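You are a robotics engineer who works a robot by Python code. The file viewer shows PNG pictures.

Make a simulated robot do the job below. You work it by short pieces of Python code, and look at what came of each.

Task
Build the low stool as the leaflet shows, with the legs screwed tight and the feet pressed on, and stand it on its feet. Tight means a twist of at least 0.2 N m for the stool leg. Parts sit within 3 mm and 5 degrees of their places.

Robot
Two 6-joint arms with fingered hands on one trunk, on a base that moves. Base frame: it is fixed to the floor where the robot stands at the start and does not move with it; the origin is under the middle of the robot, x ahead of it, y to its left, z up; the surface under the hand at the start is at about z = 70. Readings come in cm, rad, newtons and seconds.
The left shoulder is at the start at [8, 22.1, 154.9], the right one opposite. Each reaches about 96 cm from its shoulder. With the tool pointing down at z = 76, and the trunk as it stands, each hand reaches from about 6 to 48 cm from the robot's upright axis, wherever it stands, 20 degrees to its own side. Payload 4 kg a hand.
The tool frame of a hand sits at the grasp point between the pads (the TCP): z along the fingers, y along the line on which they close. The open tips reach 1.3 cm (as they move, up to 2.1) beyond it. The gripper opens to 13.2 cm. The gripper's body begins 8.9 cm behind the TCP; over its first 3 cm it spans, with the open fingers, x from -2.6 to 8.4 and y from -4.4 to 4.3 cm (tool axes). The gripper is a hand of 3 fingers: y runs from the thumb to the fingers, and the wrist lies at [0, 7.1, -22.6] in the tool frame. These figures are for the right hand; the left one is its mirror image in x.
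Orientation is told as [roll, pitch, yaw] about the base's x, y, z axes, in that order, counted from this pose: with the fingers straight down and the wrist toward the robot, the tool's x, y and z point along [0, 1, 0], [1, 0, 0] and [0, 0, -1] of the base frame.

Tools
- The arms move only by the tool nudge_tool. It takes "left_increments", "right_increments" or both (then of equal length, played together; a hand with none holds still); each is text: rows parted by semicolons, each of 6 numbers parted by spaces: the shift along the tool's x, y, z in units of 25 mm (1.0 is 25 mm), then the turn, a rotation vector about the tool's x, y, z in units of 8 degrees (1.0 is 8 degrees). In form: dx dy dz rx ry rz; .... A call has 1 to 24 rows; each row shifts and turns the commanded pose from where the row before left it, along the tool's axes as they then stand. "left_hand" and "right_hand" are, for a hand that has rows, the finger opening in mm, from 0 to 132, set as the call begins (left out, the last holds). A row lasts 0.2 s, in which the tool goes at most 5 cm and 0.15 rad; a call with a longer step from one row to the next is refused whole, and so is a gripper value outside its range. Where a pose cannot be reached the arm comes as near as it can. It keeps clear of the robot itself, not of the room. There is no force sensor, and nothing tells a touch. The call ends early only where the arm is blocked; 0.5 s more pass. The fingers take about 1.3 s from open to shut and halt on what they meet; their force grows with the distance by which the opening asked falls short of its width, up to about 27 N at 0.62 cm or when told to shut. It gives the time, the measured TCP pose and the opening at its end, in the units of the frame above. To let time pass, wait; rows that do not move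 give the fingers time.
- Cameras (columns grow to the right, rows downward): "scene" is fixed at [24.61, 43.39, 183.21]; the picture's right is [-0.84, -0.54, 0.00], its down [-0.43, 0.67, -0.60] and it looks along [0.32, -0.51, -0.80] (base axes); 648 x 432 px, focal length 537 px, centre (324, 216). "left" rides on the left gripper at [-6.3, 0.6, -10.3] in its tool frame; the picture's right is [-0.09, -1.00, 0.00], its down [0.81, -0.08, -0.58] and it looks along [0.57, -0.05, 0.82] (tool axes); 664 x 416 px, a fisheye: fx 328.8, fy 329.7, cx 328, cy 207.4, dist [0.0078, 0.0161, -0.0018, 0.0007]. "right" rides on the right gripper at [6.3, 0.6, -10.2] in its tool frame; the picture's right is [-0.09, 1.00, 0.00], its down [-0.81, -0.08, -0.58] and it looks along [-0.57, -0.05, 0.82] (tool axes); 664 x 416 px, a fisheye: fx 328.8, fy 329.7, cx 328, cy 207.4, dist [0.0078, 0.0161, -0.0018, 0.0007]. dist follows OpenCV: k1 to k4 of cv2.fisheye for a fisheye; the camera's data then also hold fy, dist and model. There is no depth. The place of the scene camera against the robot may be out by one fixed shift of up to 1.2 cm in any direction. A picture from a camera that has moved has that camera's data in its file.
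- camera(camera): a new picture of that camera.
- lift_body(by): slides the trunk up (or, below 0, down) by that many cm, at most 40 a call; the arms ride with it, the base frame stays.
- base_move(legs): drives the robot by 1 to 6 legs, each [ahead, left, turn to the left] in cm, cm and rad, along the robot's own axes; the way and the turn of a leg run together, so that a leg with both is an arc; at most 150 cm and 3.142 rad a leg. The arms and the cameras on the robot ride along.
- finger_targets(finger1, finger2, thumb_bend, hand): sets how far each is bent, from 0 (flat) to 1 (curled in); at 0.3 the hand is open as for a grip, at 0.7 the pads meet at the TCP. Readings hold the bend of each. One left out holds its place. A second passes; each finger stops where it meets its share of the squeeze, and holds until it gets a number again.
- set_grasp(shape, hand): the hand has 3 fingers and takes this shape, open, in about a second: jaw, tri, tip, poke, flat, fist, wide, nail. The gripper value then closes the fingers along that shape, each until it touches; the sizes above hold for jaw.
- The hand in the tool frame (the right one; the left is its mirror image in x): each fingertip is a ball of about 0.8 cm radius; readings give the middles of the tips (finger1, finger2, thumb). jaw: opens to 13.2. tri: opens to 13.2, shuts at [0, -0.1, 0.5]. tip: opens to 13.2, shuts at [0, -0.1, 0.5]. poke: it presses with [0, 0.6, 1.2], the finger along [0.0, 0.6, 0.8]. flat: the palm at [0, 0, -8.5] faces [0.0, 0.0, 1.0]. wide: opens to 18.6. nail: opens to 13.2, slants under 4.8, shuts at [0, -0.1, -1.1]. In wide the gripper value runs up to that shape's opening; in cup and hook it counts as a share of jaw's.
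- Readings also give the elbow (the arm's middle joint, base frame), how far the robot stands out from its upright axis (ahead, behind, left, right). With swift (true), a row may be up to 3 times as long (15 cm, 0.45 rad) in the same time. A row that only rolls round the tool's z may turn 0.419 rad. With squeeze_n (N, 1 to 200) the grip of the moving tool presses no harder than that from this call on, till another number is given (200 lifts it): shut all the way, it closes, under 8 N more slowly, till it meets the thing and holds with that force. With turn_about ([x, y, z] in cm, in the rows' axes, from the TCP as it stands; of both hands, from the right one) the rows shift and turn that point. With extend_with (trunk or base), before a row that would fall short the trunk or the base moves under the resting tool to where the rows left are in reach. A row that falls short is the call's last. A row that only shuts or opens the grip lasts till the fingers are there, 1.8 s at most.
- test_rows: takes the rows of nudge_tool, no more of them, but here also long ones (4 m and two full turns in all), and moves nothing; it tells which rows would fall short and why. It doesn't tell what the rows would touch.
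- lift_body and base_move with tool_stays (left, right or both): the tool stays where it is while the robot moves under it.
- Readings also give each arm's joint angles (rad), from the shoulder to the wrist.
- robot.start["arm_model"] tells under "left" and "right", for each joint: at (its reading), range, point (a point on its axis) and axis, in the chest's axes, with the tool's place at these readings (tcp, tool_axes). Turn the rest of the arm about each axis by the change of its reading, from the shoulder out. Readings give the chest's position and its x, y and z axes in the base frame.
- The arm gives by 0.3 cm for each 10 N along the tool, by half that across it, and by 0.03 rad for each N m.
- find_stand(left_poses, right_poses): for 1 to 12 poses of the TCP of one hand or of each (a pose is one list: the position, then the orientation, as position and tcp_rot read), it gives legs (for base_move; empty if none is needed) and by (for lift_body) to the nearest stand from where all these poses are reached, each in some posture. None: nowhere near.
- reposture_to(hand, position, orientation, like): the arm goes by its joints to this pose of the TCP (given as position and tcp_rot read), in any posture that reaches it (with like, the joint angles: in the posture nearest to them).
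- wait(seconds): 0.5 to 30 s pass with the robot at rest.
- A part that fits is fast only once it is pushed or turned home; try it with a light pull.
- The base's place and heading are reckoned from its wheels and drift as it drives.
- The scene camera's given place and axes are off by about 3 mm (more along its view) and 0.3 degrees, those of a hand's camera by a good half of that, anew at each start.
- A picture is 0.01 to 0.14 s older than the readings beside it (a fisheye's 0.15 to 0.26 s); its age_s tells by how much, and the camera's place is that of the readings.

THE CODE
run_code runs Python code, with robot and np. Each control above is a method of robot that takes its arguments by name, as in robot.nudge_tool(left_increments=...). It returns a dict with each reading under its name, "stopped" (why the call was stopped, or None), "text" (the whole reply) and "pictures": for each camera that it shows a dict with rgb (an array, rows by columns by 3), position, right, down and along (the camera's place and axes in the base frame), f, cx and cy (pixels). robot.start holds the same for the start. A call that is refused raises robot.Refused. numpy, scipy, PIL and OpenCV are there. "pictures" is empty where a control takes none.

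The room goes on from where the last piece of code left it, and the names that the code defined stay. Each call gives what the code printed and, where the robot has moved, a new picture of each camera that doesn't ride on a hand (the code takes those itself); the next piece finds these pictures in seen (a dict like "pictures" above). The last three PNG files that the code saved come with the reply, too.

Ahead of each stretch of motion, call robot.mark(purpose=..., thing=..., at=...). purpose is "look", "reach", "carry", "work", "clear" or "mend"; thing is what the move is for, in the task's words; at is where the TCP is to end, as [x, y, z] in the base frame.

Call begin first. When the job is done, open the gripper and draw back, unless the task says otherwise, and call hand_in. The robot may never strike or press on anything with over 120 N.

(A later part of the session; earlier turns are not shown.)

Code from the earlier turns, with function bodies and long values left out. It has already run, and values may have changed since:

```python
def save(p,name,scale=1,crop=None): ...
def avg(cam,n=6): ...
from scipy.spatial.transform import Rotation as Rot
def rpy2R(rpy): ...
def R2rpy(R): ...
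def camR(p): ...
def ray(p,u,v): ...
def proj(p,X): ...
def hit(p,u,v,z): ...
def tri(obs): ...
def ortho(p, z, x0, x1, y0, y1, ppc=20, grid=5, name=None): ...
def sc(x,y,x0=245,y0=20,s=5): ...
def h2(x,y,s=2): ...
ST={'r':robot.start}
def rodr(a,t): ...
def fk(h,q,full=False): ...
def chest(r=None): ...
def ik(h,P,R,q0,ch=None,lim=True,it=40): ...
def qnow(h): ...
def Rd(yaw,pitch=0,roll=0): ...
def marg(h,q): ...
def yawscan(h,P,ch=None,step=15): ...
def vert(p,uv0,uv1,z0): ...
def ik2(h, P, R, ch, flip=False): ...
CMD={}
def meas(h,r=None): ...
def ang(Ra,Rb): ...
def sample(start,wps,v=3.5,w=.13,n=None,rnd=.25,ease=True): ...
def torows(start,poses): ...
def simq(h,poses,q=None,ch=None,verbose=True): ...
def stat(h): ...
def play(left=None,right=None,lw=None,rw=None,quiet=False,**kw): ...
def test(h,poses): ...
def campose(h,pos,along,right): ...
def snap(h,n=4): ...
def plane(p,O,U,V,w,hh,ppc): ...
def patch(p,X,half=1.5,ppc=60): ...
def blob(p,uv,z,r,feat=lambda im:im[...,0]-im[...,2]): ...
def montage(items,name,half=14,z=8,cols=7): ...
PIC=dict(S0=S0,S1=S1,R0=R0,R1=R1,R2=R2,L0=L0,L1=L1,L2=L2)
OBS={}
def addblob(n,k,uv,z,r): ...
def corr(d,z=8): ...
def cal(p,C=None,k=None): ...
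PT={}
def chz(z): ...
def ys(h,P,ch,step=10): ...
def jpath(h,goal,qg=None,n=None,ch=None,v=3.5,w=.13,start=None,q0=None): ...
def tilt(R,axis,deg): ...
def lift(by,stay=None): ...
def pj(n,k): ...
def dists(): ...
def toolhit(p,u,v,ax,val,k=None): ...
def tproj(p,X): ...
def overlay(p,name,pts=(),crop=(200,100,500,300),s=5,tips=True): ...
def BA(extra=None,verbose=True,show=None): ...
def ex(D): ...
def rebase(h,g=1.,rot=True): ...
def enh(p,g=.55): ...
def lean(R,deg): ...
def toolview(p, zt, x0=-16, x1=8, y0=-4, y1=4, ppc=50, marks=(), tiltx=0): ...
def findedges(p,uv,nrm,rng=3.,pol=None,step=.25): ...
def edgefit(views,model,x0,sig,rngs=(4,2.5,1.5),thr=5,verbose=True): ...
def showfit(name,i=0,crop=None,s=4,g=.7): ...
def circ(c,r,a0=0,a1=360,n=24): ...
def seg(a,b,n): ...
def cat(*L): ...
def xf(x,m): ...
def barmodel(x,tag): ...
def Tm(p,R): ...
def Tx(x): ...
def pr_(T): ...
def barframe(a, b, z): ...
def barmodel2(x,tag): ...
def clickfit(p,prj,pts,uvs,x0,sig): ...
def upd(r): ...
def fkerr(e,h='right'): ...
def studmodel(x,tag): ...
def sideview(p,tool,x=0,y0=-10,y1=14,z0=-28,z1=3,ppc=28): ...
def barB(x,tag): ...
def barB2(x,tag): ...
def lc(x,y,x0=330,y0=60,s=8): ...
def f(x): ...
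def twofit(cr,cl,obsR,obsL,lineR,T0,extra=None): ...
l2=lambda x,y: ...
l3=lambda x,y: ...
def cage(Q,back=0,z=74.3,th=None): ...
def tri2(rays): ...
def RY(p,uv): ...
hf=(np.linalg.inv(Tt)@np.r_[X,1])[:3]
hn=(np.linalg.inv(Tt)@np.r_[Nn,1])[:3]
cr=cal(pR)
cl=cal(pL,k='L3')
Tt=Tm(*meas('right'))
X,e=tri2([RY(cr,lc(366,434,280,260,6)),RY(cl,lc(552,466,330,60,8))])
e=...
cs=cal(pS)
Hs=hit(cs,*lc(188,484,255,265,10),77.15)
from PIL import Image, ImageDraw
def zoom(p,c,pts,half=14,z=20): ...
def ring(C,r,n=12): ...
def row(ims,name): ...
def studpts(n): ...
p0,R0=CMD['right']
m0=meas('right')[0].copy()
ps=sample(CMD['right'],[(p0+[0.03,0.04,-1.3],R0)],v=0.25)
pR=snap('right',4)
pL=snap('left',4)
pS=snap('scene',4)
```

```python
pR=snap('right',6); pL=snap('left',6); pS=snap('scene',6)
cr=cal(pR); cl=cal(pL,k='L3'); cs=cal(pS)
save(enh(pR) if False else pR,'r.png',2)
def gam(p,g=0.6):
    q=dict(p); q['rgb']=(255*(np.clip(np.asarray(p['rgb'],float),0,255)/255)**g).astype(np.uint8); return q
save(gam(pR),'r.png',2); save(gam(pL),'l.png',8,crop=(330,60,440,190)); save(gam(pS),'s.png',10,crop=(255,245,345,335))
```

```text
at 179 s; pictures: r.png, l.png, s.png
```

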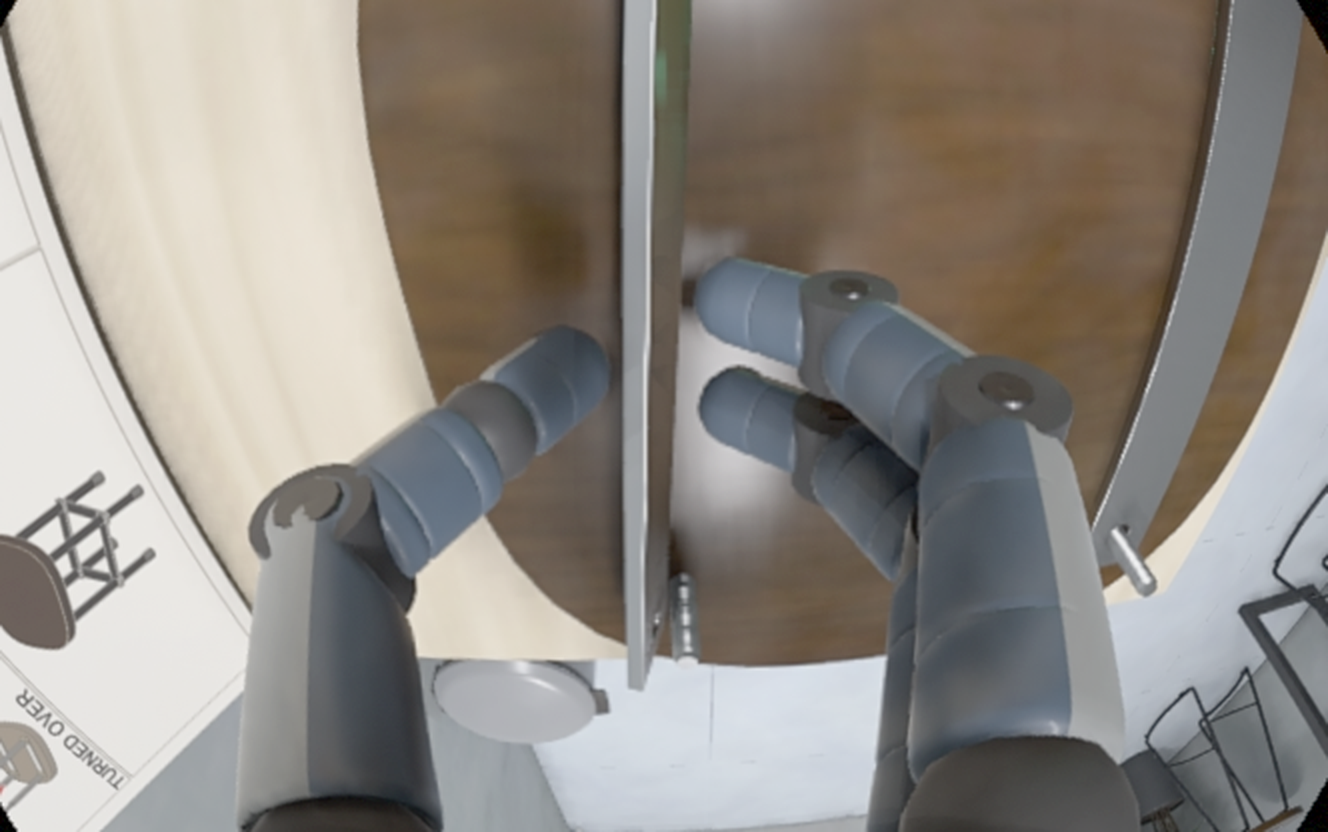

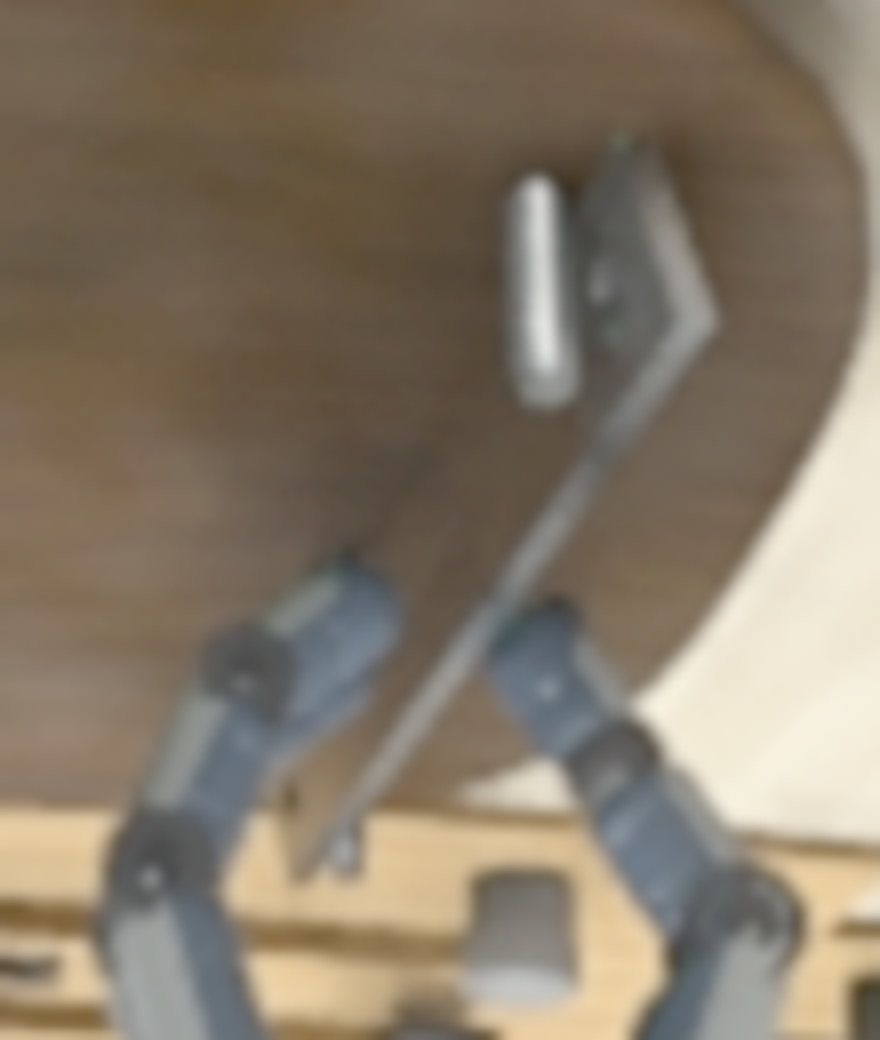

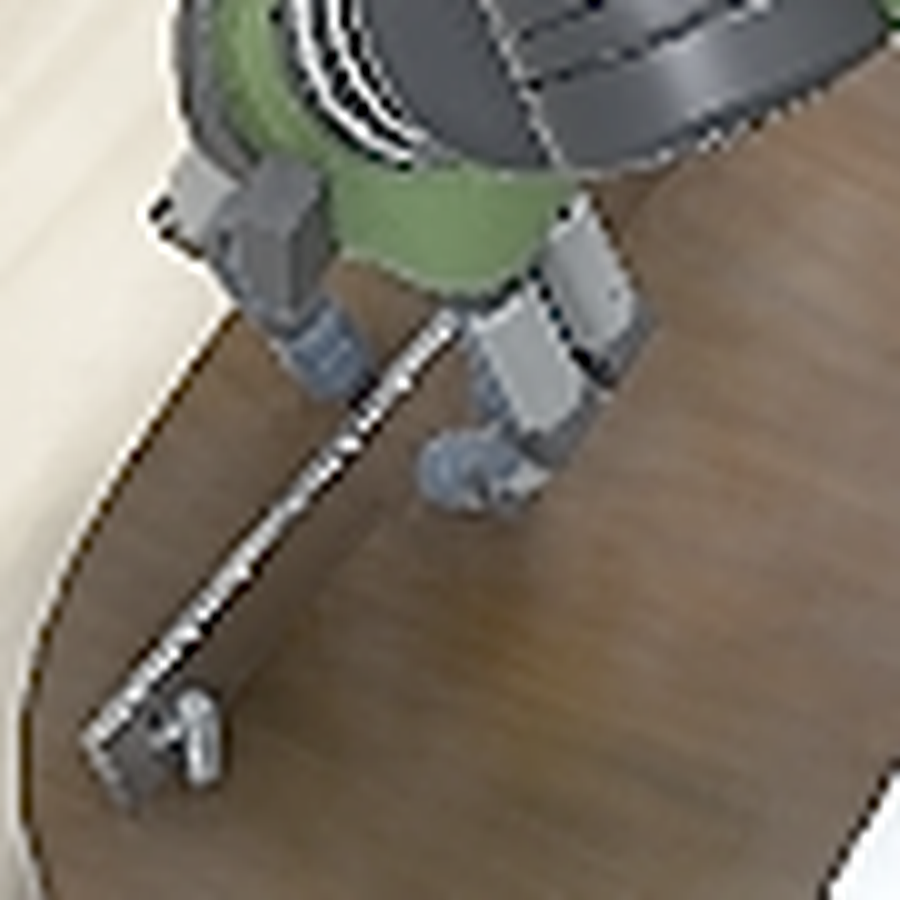

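```python
im=sideview(cl,meas('right'),x=0,y0=-10,y1=16,z0=-30,z1=3,ppc=28)
print(type(im))
try:
    im.save('a.png')
except Exception as e:
    print(e); Image.fromarray(im).save('a.png')
print(chest())
q0=qnow('right'); print(q0)
AM=robot.start['arm_model']['right']
print(AM)
def Rface(a,top,yaw=3.53):
    # hand pointing +x, depressed by a; top='fingers' or 'thumb'
    a=np.radians(a); z=np.array([np.cos(a),0,-np.sin(a)]); y=np.array([np.sin(a),0,np.cos(a)])*(1 if top=='fingers' else -1)
    R=np.c_[np.cross(y,z),y,z]
    return Rot.from_euler('z',yaw,degrees=True).as_matrix()@R
for top in ('fingers','thumb'):
    for a in (90,70,50,35,22):
        R=Rface(a,top); P=np.array([62.7,-6,76.5])-1.2*R[:,2]
        for fl in (False,True):
            try: print(top,a,fl,ik2('right',P,R,chest(),fl))
            except Exception as e: print(e)
```

```text
<class 'numpy.ndarray'>
'numpy.ndarray' object has no attribute 'save'
(array([ 20.08, -24.2 , 142.16]), array([[ 1.,  0.,  0.],
       [-0.,  1.,  0.],
       [-0., -0.,  1.]]))
[-0.96  0.33  1.07 -0.61 -1.03 -2.03]
{'at': [0.48922, 0.48258, 0.0, 0.91595, -0.33982, -2.01114, -0.53739], 'range': [[-1.8675, 1.8675], [-1.15192, 2.16421], [0.0, 0.0], [0.03491, 2.56563], [-2.86234, 2.86234], [-2.00713, 2.00713], [-3.00197, 3.00197]], 'point': [[7.49, -21.9, 10.42], [7.52, -21.91, 0.06], [12.16, -24.37, -9.89], [25.95, -31.7, -31.33], [34.91, -36.47, -36.91], [55.14, -47.24, -40.82], [50.67, -47.25, -46.2]], 'axis': [[0.0031, -0.0011, -1.0], [-0.47, -0.8827, -0.0005], [0.0, 0.0, 0.0], [-0.47, -0.8827, -0.0005], [0.8702, -0.4632, -0.1682], [-0.3937, -0.8587, 0.3281], [-0.639, -0.0009, -0.7692]], 'slides': [False, False, False, False, False, False, False], 'tcp': [48.19, -47.27, -63.41], 'tool_axes': [[0.0, 1.0, -0.0012], [1.0, 0.0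, 0.005], [0.005, -0.0012, -1.0]]}
fingers 90 False (array([-0.77,  0.8 ,  0.31,  0.44, -1.67,  0.62]), np.float64(0.004905007158897366))
fingers 90 True (array([-0.77,  0.8 ,  0.31,  0.44, -1.67,  0.62]), np.float64(0.004905007158897366))
fingers 70 False (array([-0.88,  0.43,  1.01,  0.26, -1.68,  0.81]), np.float64(0.0006218907815769779))
fingers 70 True (array([-0.88,  0.43,  1.01,  0.26, -1.68,  0.81]), np.float64(0.0006218907815769779))
fingers 50 False (array([-1.01,  0.26,  1.19,  0.  , -1.45,  0.94]), np.float64(5.376561022870424e-05))
fingers 50 True (array([-1.01,  0.26,  1.19,  0.  , -1.45,  0.94]), np.float64(5.376561022870424e-05))
fingers 35 False (array([-1.11,  0.2 ,  1.18, -0.24, -1.25,  1.11]), np.float64(9.028261042505332e-05))
fingers 35 True (array([-1.11,  0.2 ,  1.18, -0.24, -1.25,  1.11]), np.float64(9.028261042505332e-05))
fingers 22 False (array([-1.19,  0.19,  1.07, -0.5 , -1.09,  1.32]), np.float64(0.0005752954444960023))
fingers 22 True (array([-1.19,  0.19,  1.07, -0.5 , -1.09,  1.32]), np.float64(0.0005752954444960023))
thumb 90 False (array([-0.96,  0.31,  1.15, -0.61, -1.07, -2.05]), np.float64(6.142875347688583e-05))
thumb 90 True (array([-0.96,  0.31,  1.15, -0.61, -1.07, -2.05]), np.float64(6.142875347688583e-05))
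thumb 70 False (array([-1.1 ,  0.2 ,  1.19, -1.06, -1.02, -1.69]), np.float64(0.005801355553178145))
thumb 70 True (array([-1.1 ,  0.2 ,  1.19, -1.06, -1.02, -1.69]), np.float64(0.005801355553178145))
thumb 50 False (array([-1.22,  0.2 ,  1.  , -1.55, -1.12, -1.24]), np.float64(6.473242373374466e-05))
thumb 50 True (array([-1.22,  0.2 ,  1.  , -1.55, -1.12, -1.24]), np.float64(6.473242373374466e-05))
thumb 35 False (array([-1.28,  0.32,  0.62, -1.85, -1.34, -0.88]), np.float64(0.0010868373587135066))
thumb 35 True (array([-1.28,  0.32,  0.62, -1.85, -1.34, -0.88]), np.float64(0.0010868373587135066))
thumb 22 False (array([-1.31,  0.58, -0.02, -2.03, -1.67, -0.52]), np.float64(3.486307619432606))
thumb 22 True (array([-1.31,  0.58, -0.02, -2.03, -1.67, -0.52]), np.float64(3.486307619432606))
at 179 s; pictures: a.png
```

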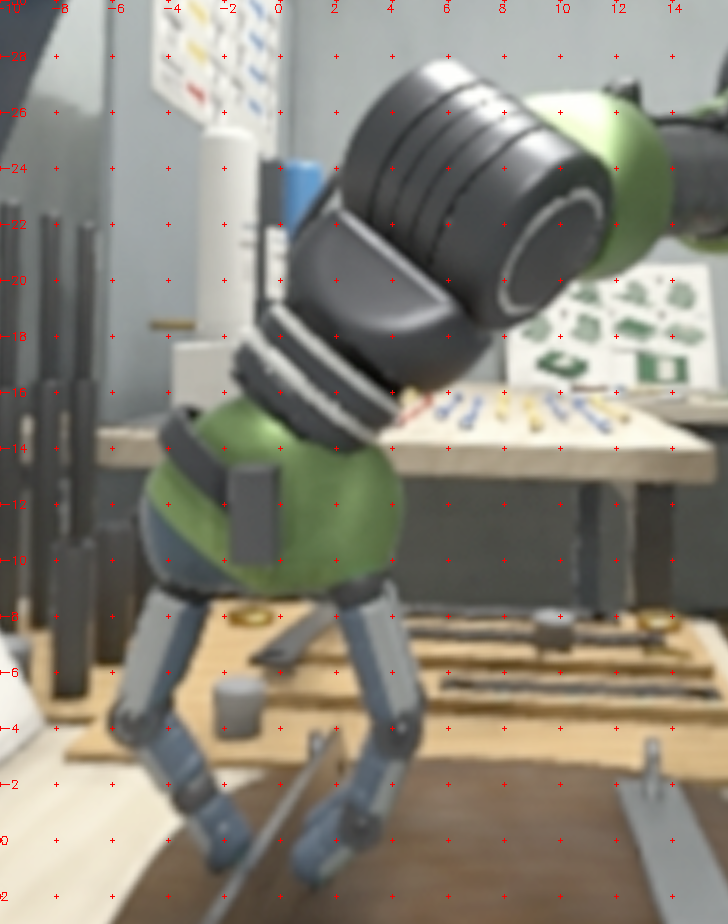

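```python
from scipy.optimize import least_squares
def standbar(x):
    x0,yc,psi,lam=x
    u=np.array([np.sin(psi),-np.cos(psi),0]); n0=np.array([np.cos(psi),np.sin(psi),0])
    w=np.sin(lam)*n0+np.cos(lam)*np.array([0,0,1.]); n=np.cos(lam)*n0-np.sin(lam)*np.array([0,0,1.])
    C=np.array([x0,yc,73.0])+1.4*w-0.2*n
    return C,u,w,n
def linres(c,uv,P,u):
    o,d=RY(c,uv); d=d/np.linalg.norm(d); m=np.cross(u,d); m/=np.linalg.norm(m); return (o-P)@m
def res(x):
    C,u,w,n=standbar(x); r=[]
    for q in [(623,0),(621,200),(622,400),(625,560),(629,687)]: r.append(linres(cr,h2(*q),C+1.4*w+0.2*n,u))
    for q in [(657,0),(654,200),(650,400),(646,560),(643,687)]: r.append(linres(cr,h2(*q),C+1.4*w-0.2*n,u))
    for q in [(692,0),(686,200),(677,400),(669,550)]: r.append(linres(cr,h2(*q),C-1.4*w-0.2*n,u))
    E=C-11*u
    r+=list((np.array(proj(cr,E+1.4*w))-h2(636,688.5))*0.05)
    r+=list((np.array(proj(cl,E+1.4*w))-np.array(lc(699,313,330,60,8))-[0.7,0])*0.07)
    r+=list((np.array(proj(cl,E-1.4*w))-np.array(lc(638,138,330,60,8))-[0.7,0])*0.07)
    r+=list((np.array(proj(cl,C+11*u+1.4*w))-np.array(lc(305,880,330,60,8))-[0.7,0])*0.07)
    return np.array(r)
s=least_squares(res,[62.7,-6,-0.04,0.2]); print(s.x[:2],np.degrees(s.x[2:]),np.round(s.fun,2))
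Cb,ub,wb,nb=standbar(s.x); print('C',Cb,'top',Cb+1.4*wb)
for nme in ('s2','s4'):
    for z in (73.2,75.6): print(nme,z,'gap',(np.r_[PT[nme][:2],z]-Cb)@nb)
for cz in (142,136,132,128):
  for a in (104,60,25):
    R=Rface(a,'thumb'); P=np.array([62.7,-6,76.1])-1.2*R[:,2]
    print(cz,a,ik2('right',P,R,chz(cz)))
print(ik2('left',*meas('left'),chz(132)))
```

```text
[62.41 -5.87] [-2.75 15.19] [ 0.07  0.07  0.06  0.03 -0.03 -0.04 -0.07 -0.08 -0.07 -0.05 -0.   -0.04 -0.05 -0.04 -0.03  0.07 -0.14 -0.02 -0.18 -0.12 -0.12 -0.01]
C [62.58 -5.88 74.4 ] top [62.95 -5.9  75.75]
s2 73.2 gap 1.4648179433829502
s2 75.6 gap 0.8358725238158632
s4 73.2 gap -0.542058462184664
s4 75.6 gap -1.171003881751751
142 104 (array([-0.87,  0.44,  0.98, -0.36, -1.12, -2.23]), np.float64(0.005698655441560174))
142 60 (array([-1.16,  0.19,  1.11, -1.32, -1.04, -1.45]), np.float64(0.0003611622482765521))
142 25 (array([-1.31,  0.6 , -0.05, -2.  , -1.63, -0.51]), np.float64(2.449839951766858))
136 104 (array([-0.87,  0.4 ,  1.21, -0.33, -1.31, -2.3 ]), np.float64(0.00081859609774676))
136 60 (array([-1.16,  0.14,  1.36, -1.21, -1.1 , -1.67]), np.float64(3.5723742947750924e-05))
136 25 (array([-1.31,  0.24,  0.79, -1.96, -1.44, -0.96]), np.float64(0.0005356402303478713))
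132 104 (array([-0.87,  0.4 ,  1.33, -0.32, -1.42, -2.34]), np.float64(0.00040068310400965173))
132 60 (array([-1.16,  0.12,  1.5 , -1.16, -1.15, -1.79]), np.float64(1.2873948333675452e-05))
132 25 (array([-1.31,  0.16,  1.05, -1.94, -1.37, -1.12]), np.float64(0.003915036445815747))
128 104 (array([-0.87,  0.42,  1.43, -0.32, -1.52, -2.37]), np.float64(0.0002569362663147627))
128 60 (array([-1.16,  0.12,  1.61, -1.12, -1.19, -1.91]), np.float64(0.006218290546809969))
128 25 (array([-1.31,  0.1 ,  1.24, -1.91, -1.32, -1.26]), np.float64(0.0009249686463430075))
(array([ 1.08,  0.15,  1.86,  1.06, -1.96,  2.8 ]), np.float64(0.00045174488372560486))
at 179 s; pictures: none, as the robot has not moved
```

```python
Rg=lean(Rd(177.25),17)
Pp=Cb+0.72*wb
goal=Pp-0.47*Rg[:,2]+0.03*Rg[:,1]
rebase('right')
print(goal,Rg[:,2],meas('right')[0])
robot.mark(purpose='mend',thing='steel bar',at=[float(v) for v in goal])
ps=sample(CMD['right'],[(goal,Rg)],v=0.3,w=0.05)
play(right=ps+[ps[-1]]*3)
pR=snap('right',3); pL=snap('left',3)
save(gam(pR),'r.png',2); save(gam(pL),'l.png',8,crop=(330,60,440,190))
Tt=Tm(*meas('right')); print(np.linalg.inv(Tt)@np.r_[Pp,1], ST['r']['right_fingertips'])
```

```text
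[62.88 -5.9  75.56] [-0.29  0.01 -0.96] [62.68 -5.87 75.72]
right t=181.4 [62.66 -5.71 75.54] [  0.11 -17.13 177.67] w 2.18 | meas-cmd [-0.22  0.19 -0.02] [-0.1   0.14  0.46] chest [20.1, -24.19, 142.15]
[ 0.17 -0.24  0.39  1.  ] [[1.15, 1.91, 0.52], [-1.21, 1.97, 0.5], [-0.06, -2.03, 0.44]]
at 181 s; pictures: scene, r.png, l.png
```

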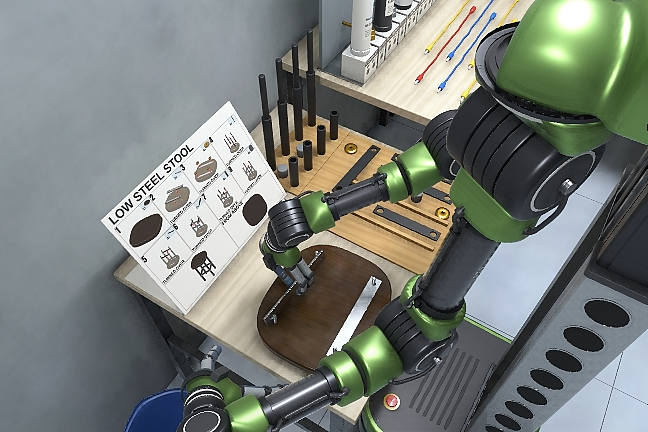

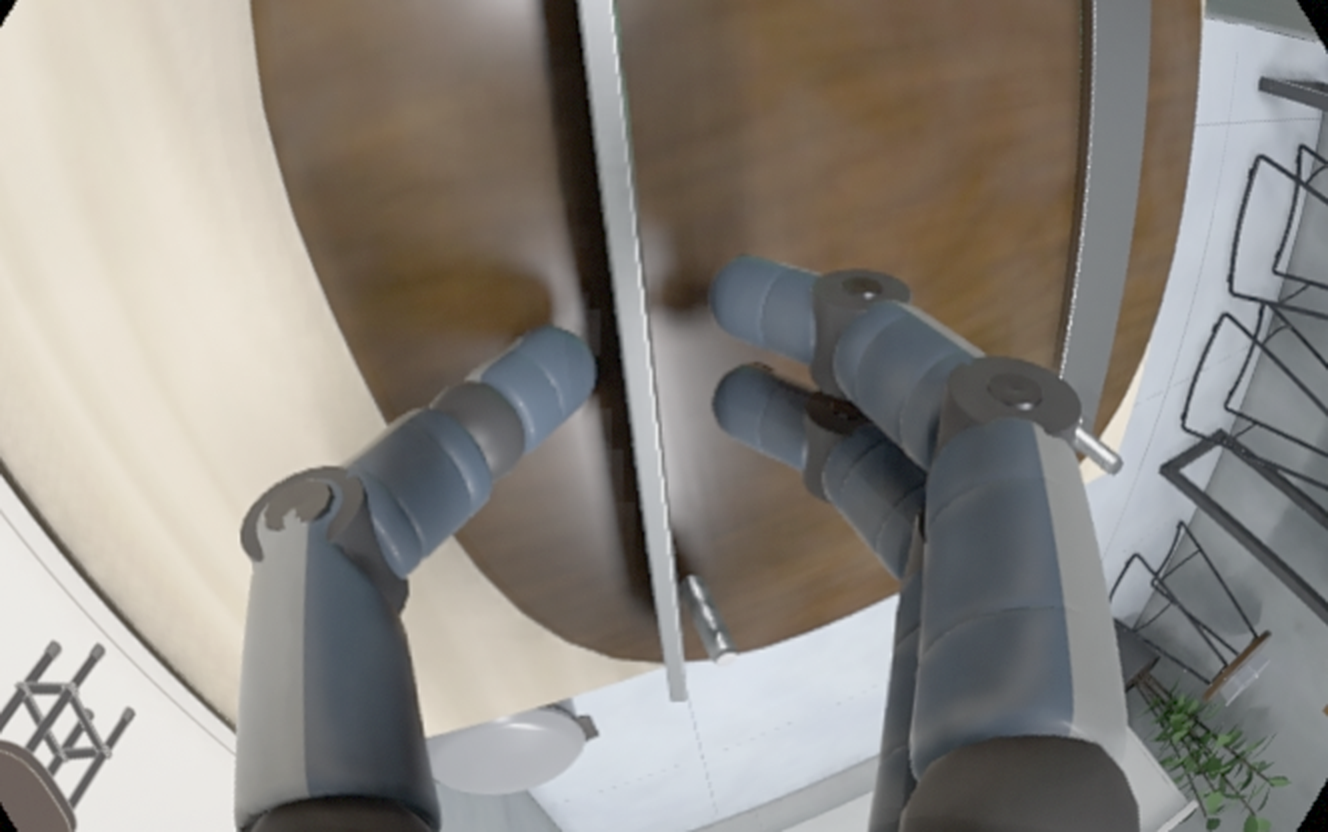

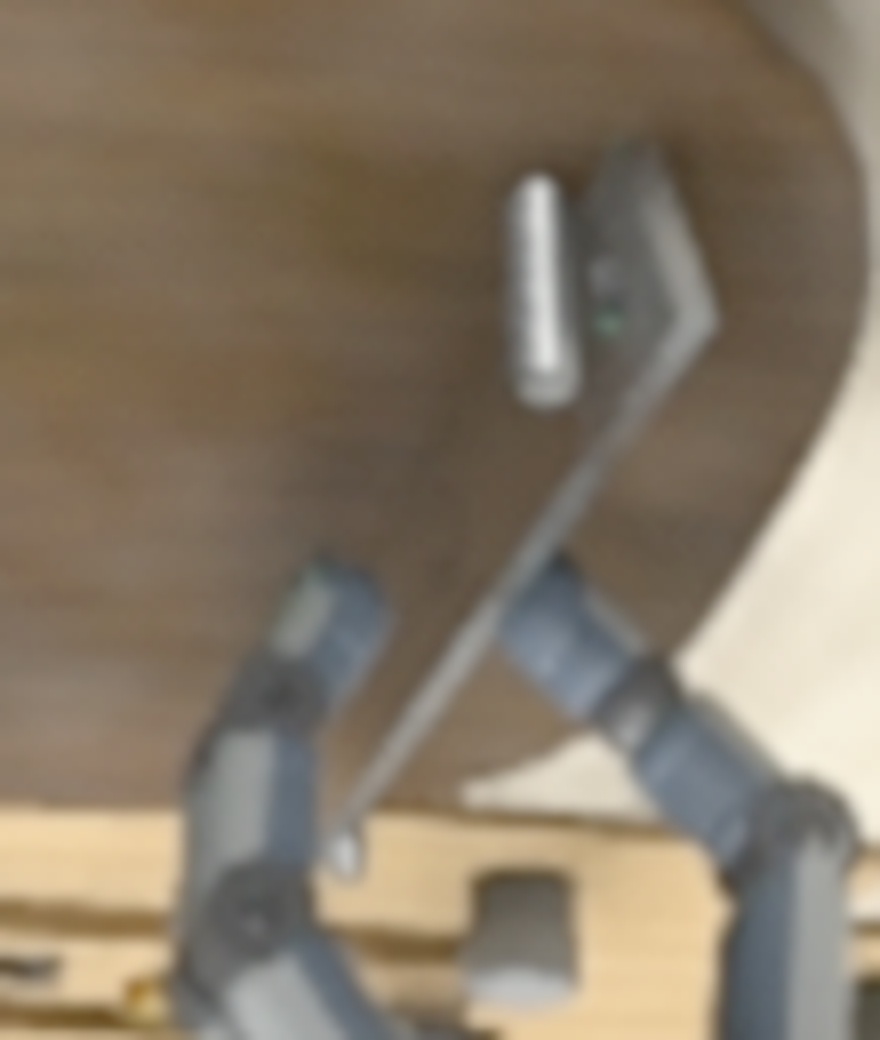

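```python
p0,R0=CMD['right']
c=(p0+[0.2,-0.1,0],R0)
play(right=[c]*3,rw=0,squeeze_n=18)
print(ST['r']['right_fingertips'],ST['r']['right_bend'])
pR=snap('right',2); save(gam(pR),'r0.png',1)
if 0.15<ST['r']['right_width']<0.7:
    robot.mark(purpose='carry',thing='steel bar',at=[62.0,-6.0,77.5])
    p0,R0=CMD['right']
    ps=sample(CMD['right'],[(p0+[0,0,4.2],R0)],v=1.0)
    play(right=ps+[ps[-1]]*1)
pR=snap('right',3); pL=snap('left',3)
save(gam(pR),'r.png',2); save(gam(pL),'l.png',6,crop=(330,60,450,210))
print(ST['r']['right_fingertips'],ST['r']['right_bend'])
```

```text
right t=182.7 [63.15 -5.93 75.58] [  0.06 -17.13 177.67] w 0.06 | meas-cmd [0.07 0.07 0.02] [-0.05  0.13  0.44] chest [20.1, -24.19, 142.15]
[[1.21, 0.81, 0.54], [-1.26, 0.81, 0.51], [-0.02, -0.89, 0.47]] [0.7, 0.7, 0.7]
[[1.21, 0.81, 0.54], [-1.26, 0.81, 0.51], [-0.02, -0.89, 0.47]] [0.7, 0.7, 0.7]
at 183 s; pictures: scene, r0.png, r.png, l.png
```

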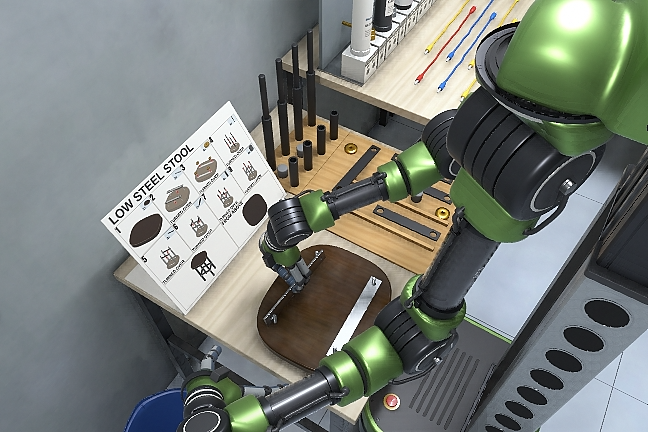

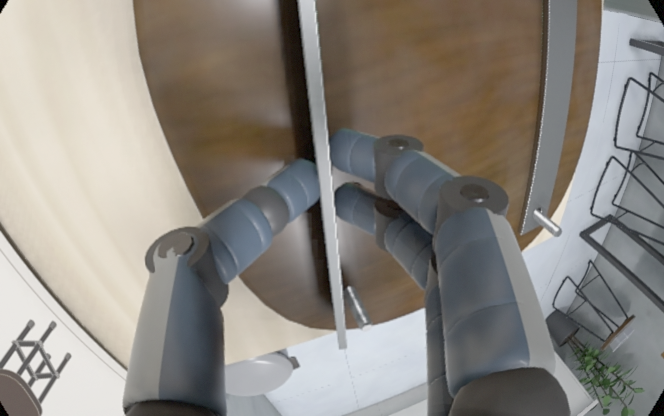

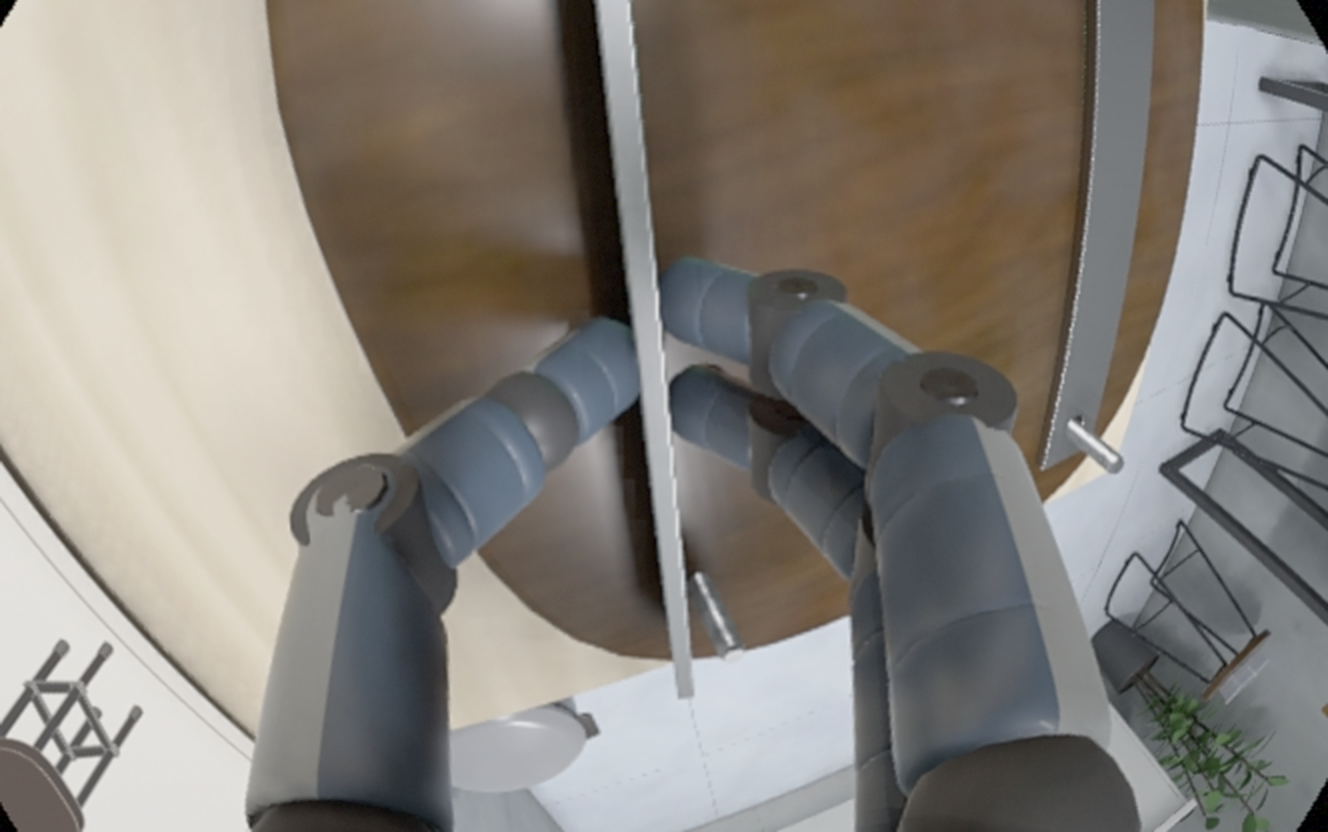

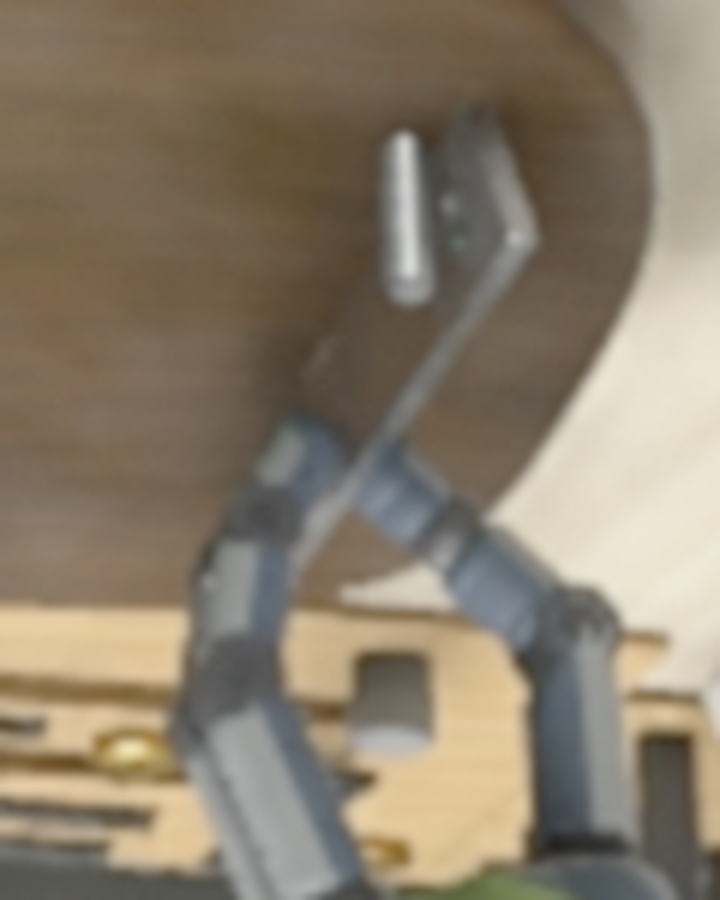

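```python
robot.mark(purpose='carry',thing='steel bar',at=[62.0,-6.0,77.5])
p0,R0=CMD['right']
ps=sample(CMD['right'],[(p0+[0,0,1.0],R0)],v=0.5)
play(right=ps+[ps[-1]]*1)
pR=snap('right',3); pL=snap('left',3)
save(gam(pR),'r.png',2); save(gam(pL),'l.png',6,crop=(330,60,450,210))
print(ST['r']['right_fingertips'],ST['r']['right_bend'])
```

```text
right t=183.9 [63.1  -6.1  76.51] [ -0.06 -17.02 177.96] w 0.12 | meas-cmd [ 0.02 -0.1  -0.05] [0.06 0.01 0.69] chest [20.12, -24.19, 142.15]
[[1.21, 0.81, 0.54], [-1.26, 0.81, 0.51], [-0.02, -0.87, 0.38]] [0.7, 0.7, 0.72]
at 184 s; pictures: scene, r.png, l.png
```

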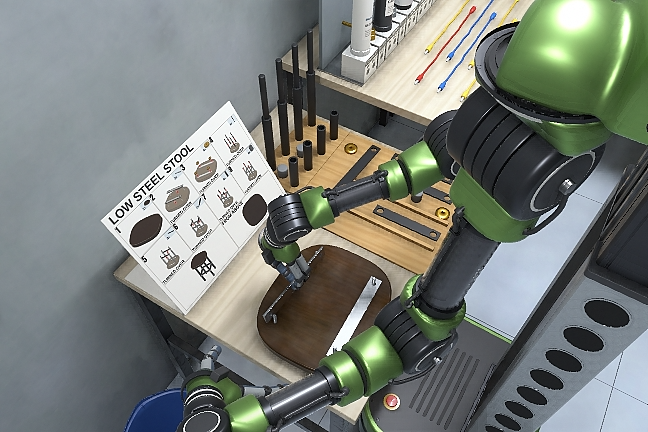

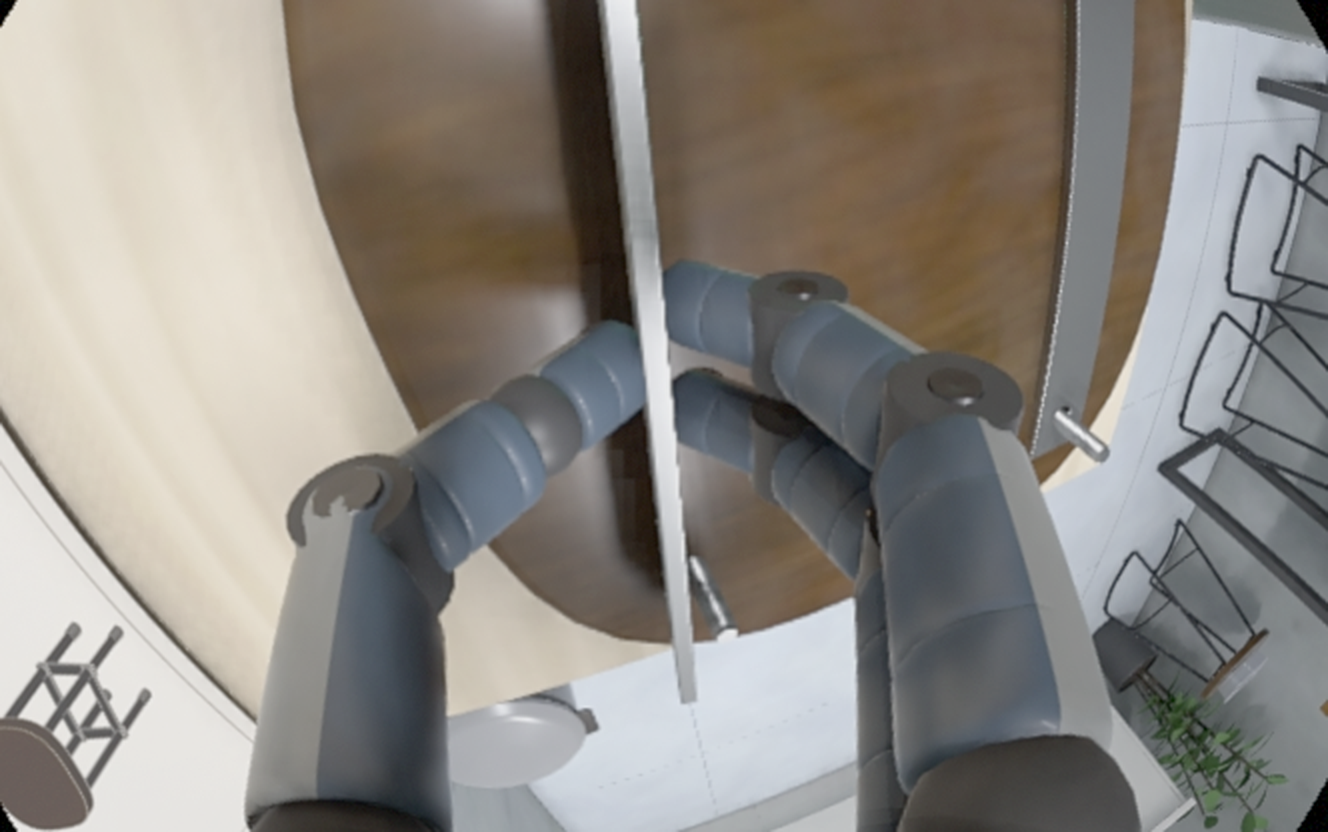

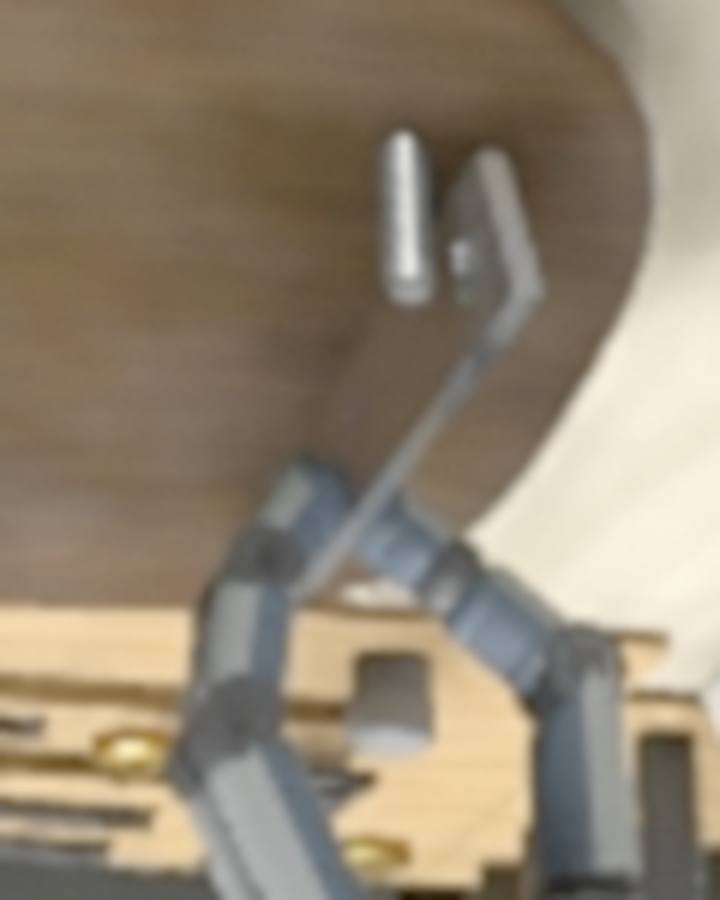

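```python
p0,R0=CMD['right']
hc=np.array([0,-0.1,1.2])   # bar centre in the tool
def poseF(C,a,yaw=3.53,pitch=0):
    R=Rot.from_euler('z',yaw,degrees=True).as_matrix()@Rot.from_euler('x',pitch,degrees=True).as_matrix()@Rface(a,'thumb',0)
    return (np.array(C)-R@hc,R)
wps=[(p0+[0,0,3.2],R0),poseF([62.6,-6.05,79.3],80,1.5)]
ps=sample(CMD['right'],wps,v=1.5,w=0.1)
print(test('right',ps))
play(right=ps)
lift(-8,'both')
print(CMD['right'][0],meas('right')[0],meas('left')[0])
ps=sample(CMD['right'],[poseF([62.7,-6.05,78.6],50),poseF([62.7,-6.05,78.3],32)],v=1.5,w=0.1)
print(test('right',ps)); print(simq('right',ps))
pR=snap('right',3); pL=snap('left',3)
save(gam(pR),'r.png',2); save(gam(pL),'l.png',2)
```

```text
every row is in reach
right fingertips at the last pose, as now bent (base frame): [[61.6, -7.2, 79.9], [61.5, -4.8, 79.9], [63.1, -5.9, 80.4]]
None
right t=186.2 [62.28 -5.89 80.59] [   0.17    9.8  -178.25] w 0.07 | meas-cmd [-0.01  0.17  0.13] [-0.18  0.2   0.22] chest [20.08, -24.2, 142.15]
left t=188.1 [54.5  19.97 89.93] [ 42.06   0.23 179.85] w 13.18 | meas-cmd [-0.5  -0.03 -0.07] [-0.06 -0.23 -0.15] chest [20.19, -24.24, 133.91]
right t=188.1 [62.29 -5.86 80.58] [   0.11    9.8  -178.25] w 0.1 | meas-cmd [-0.    0.2   0.12] [-0.12  0.2   0.23] chest [20.19, -24.24, 133.91]
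[62.29 -6.06 80.46] [62.29 -5.86 80.58] [54.5  19.97 89.93]
every row is in reach
right fingertips at the last pose, as now bent (base frame): [[61.7, -7.2, 78.0], [61.5, -4.8, 78.0], [62.3, -5.9, 79.5]]
None
right 10 rows; err 0.00 margin (0.573, 'row', 9, 'joint', 0) max dq 0.13 q [-1.29  0.12  1.2  -1.8  -1.28 -1.26]
(array([-1.29,  0.12,  1.2 , -1.8 , -1.28, -1.26]), np.float64(0.0017229391100548144), 0.573)
at 188 s; pictures: scene, r.png, l.png
```

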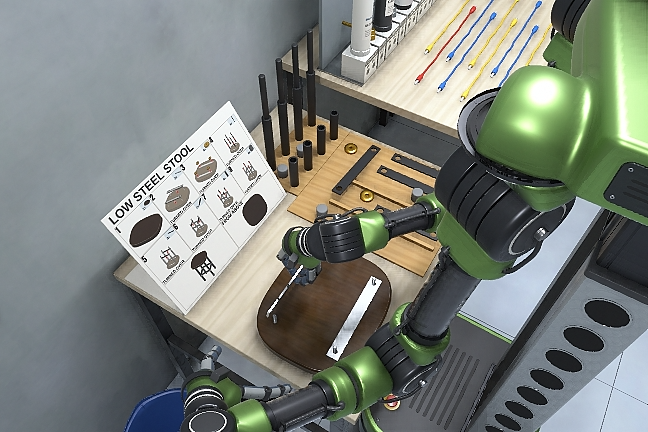

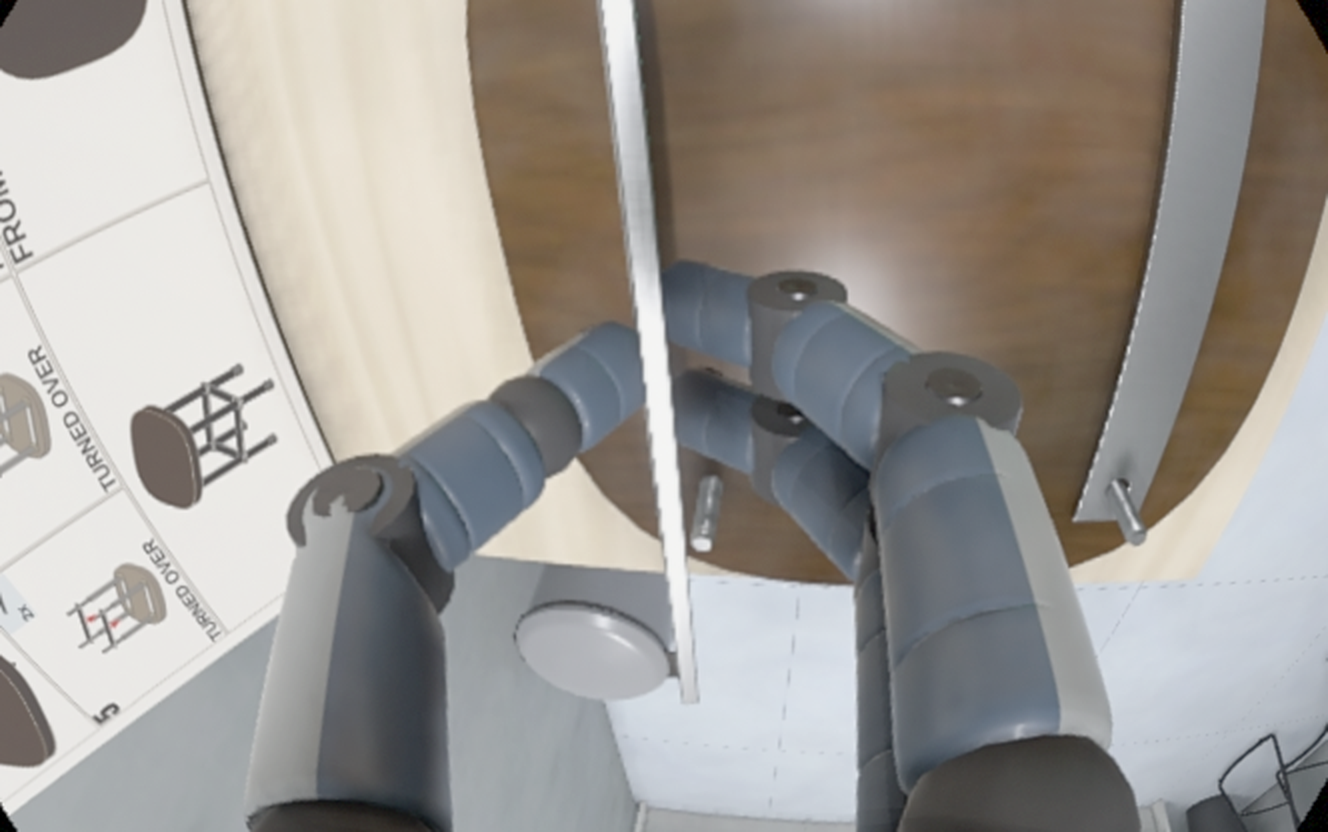

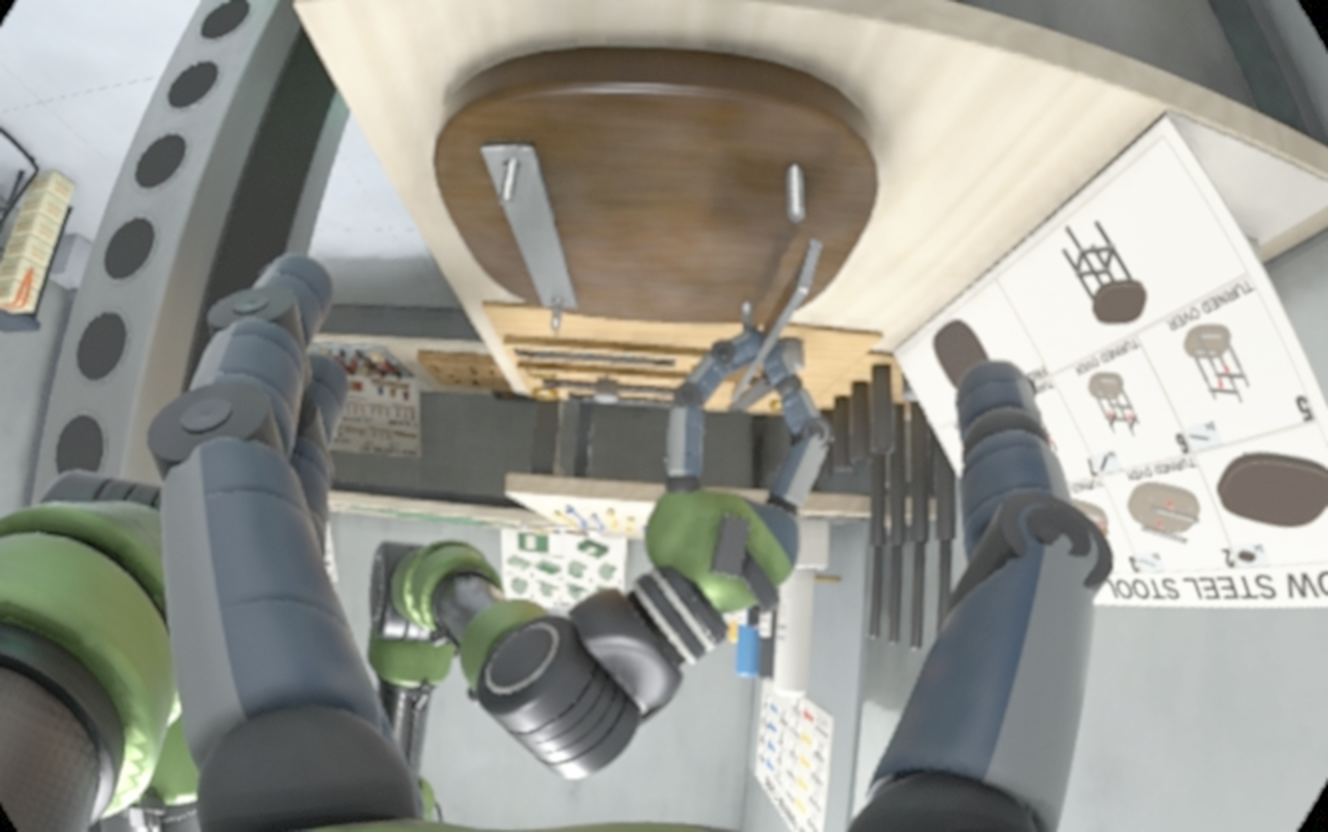

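```python
play(right=ps+[ps[-1]]*3)
pR=snap('right',4); pL=snap('left',4); pS=snap('scene',4)
save(gam(pR),'r.png',2); save(gam(pL),'l.png',5,crop=(200,50,450,230)); save(gam(pS,0.8),'s.png',8,crop=(250,230,390,340))
print(ST['r']['right_fingertips'],ST['r']['right_bend'])
```

```text
right t=190.8 [61.63 -5.92 78.93] [   0.11   57.98 -175.9 ] w 0.19 | meas-cmd [-0.    0.2   0.08] [-0.06  0.01  0.47] chest [20.15, -24.25, 133.9]
[[1.21, 0.81, 0.54], [-1.26, 0.81, 0.51], [-0.02, -0.87, 0.38]] [0.7, 0.7, 0.72]
at 191 s; pictures: scene, r.png, l.png, s.png
```

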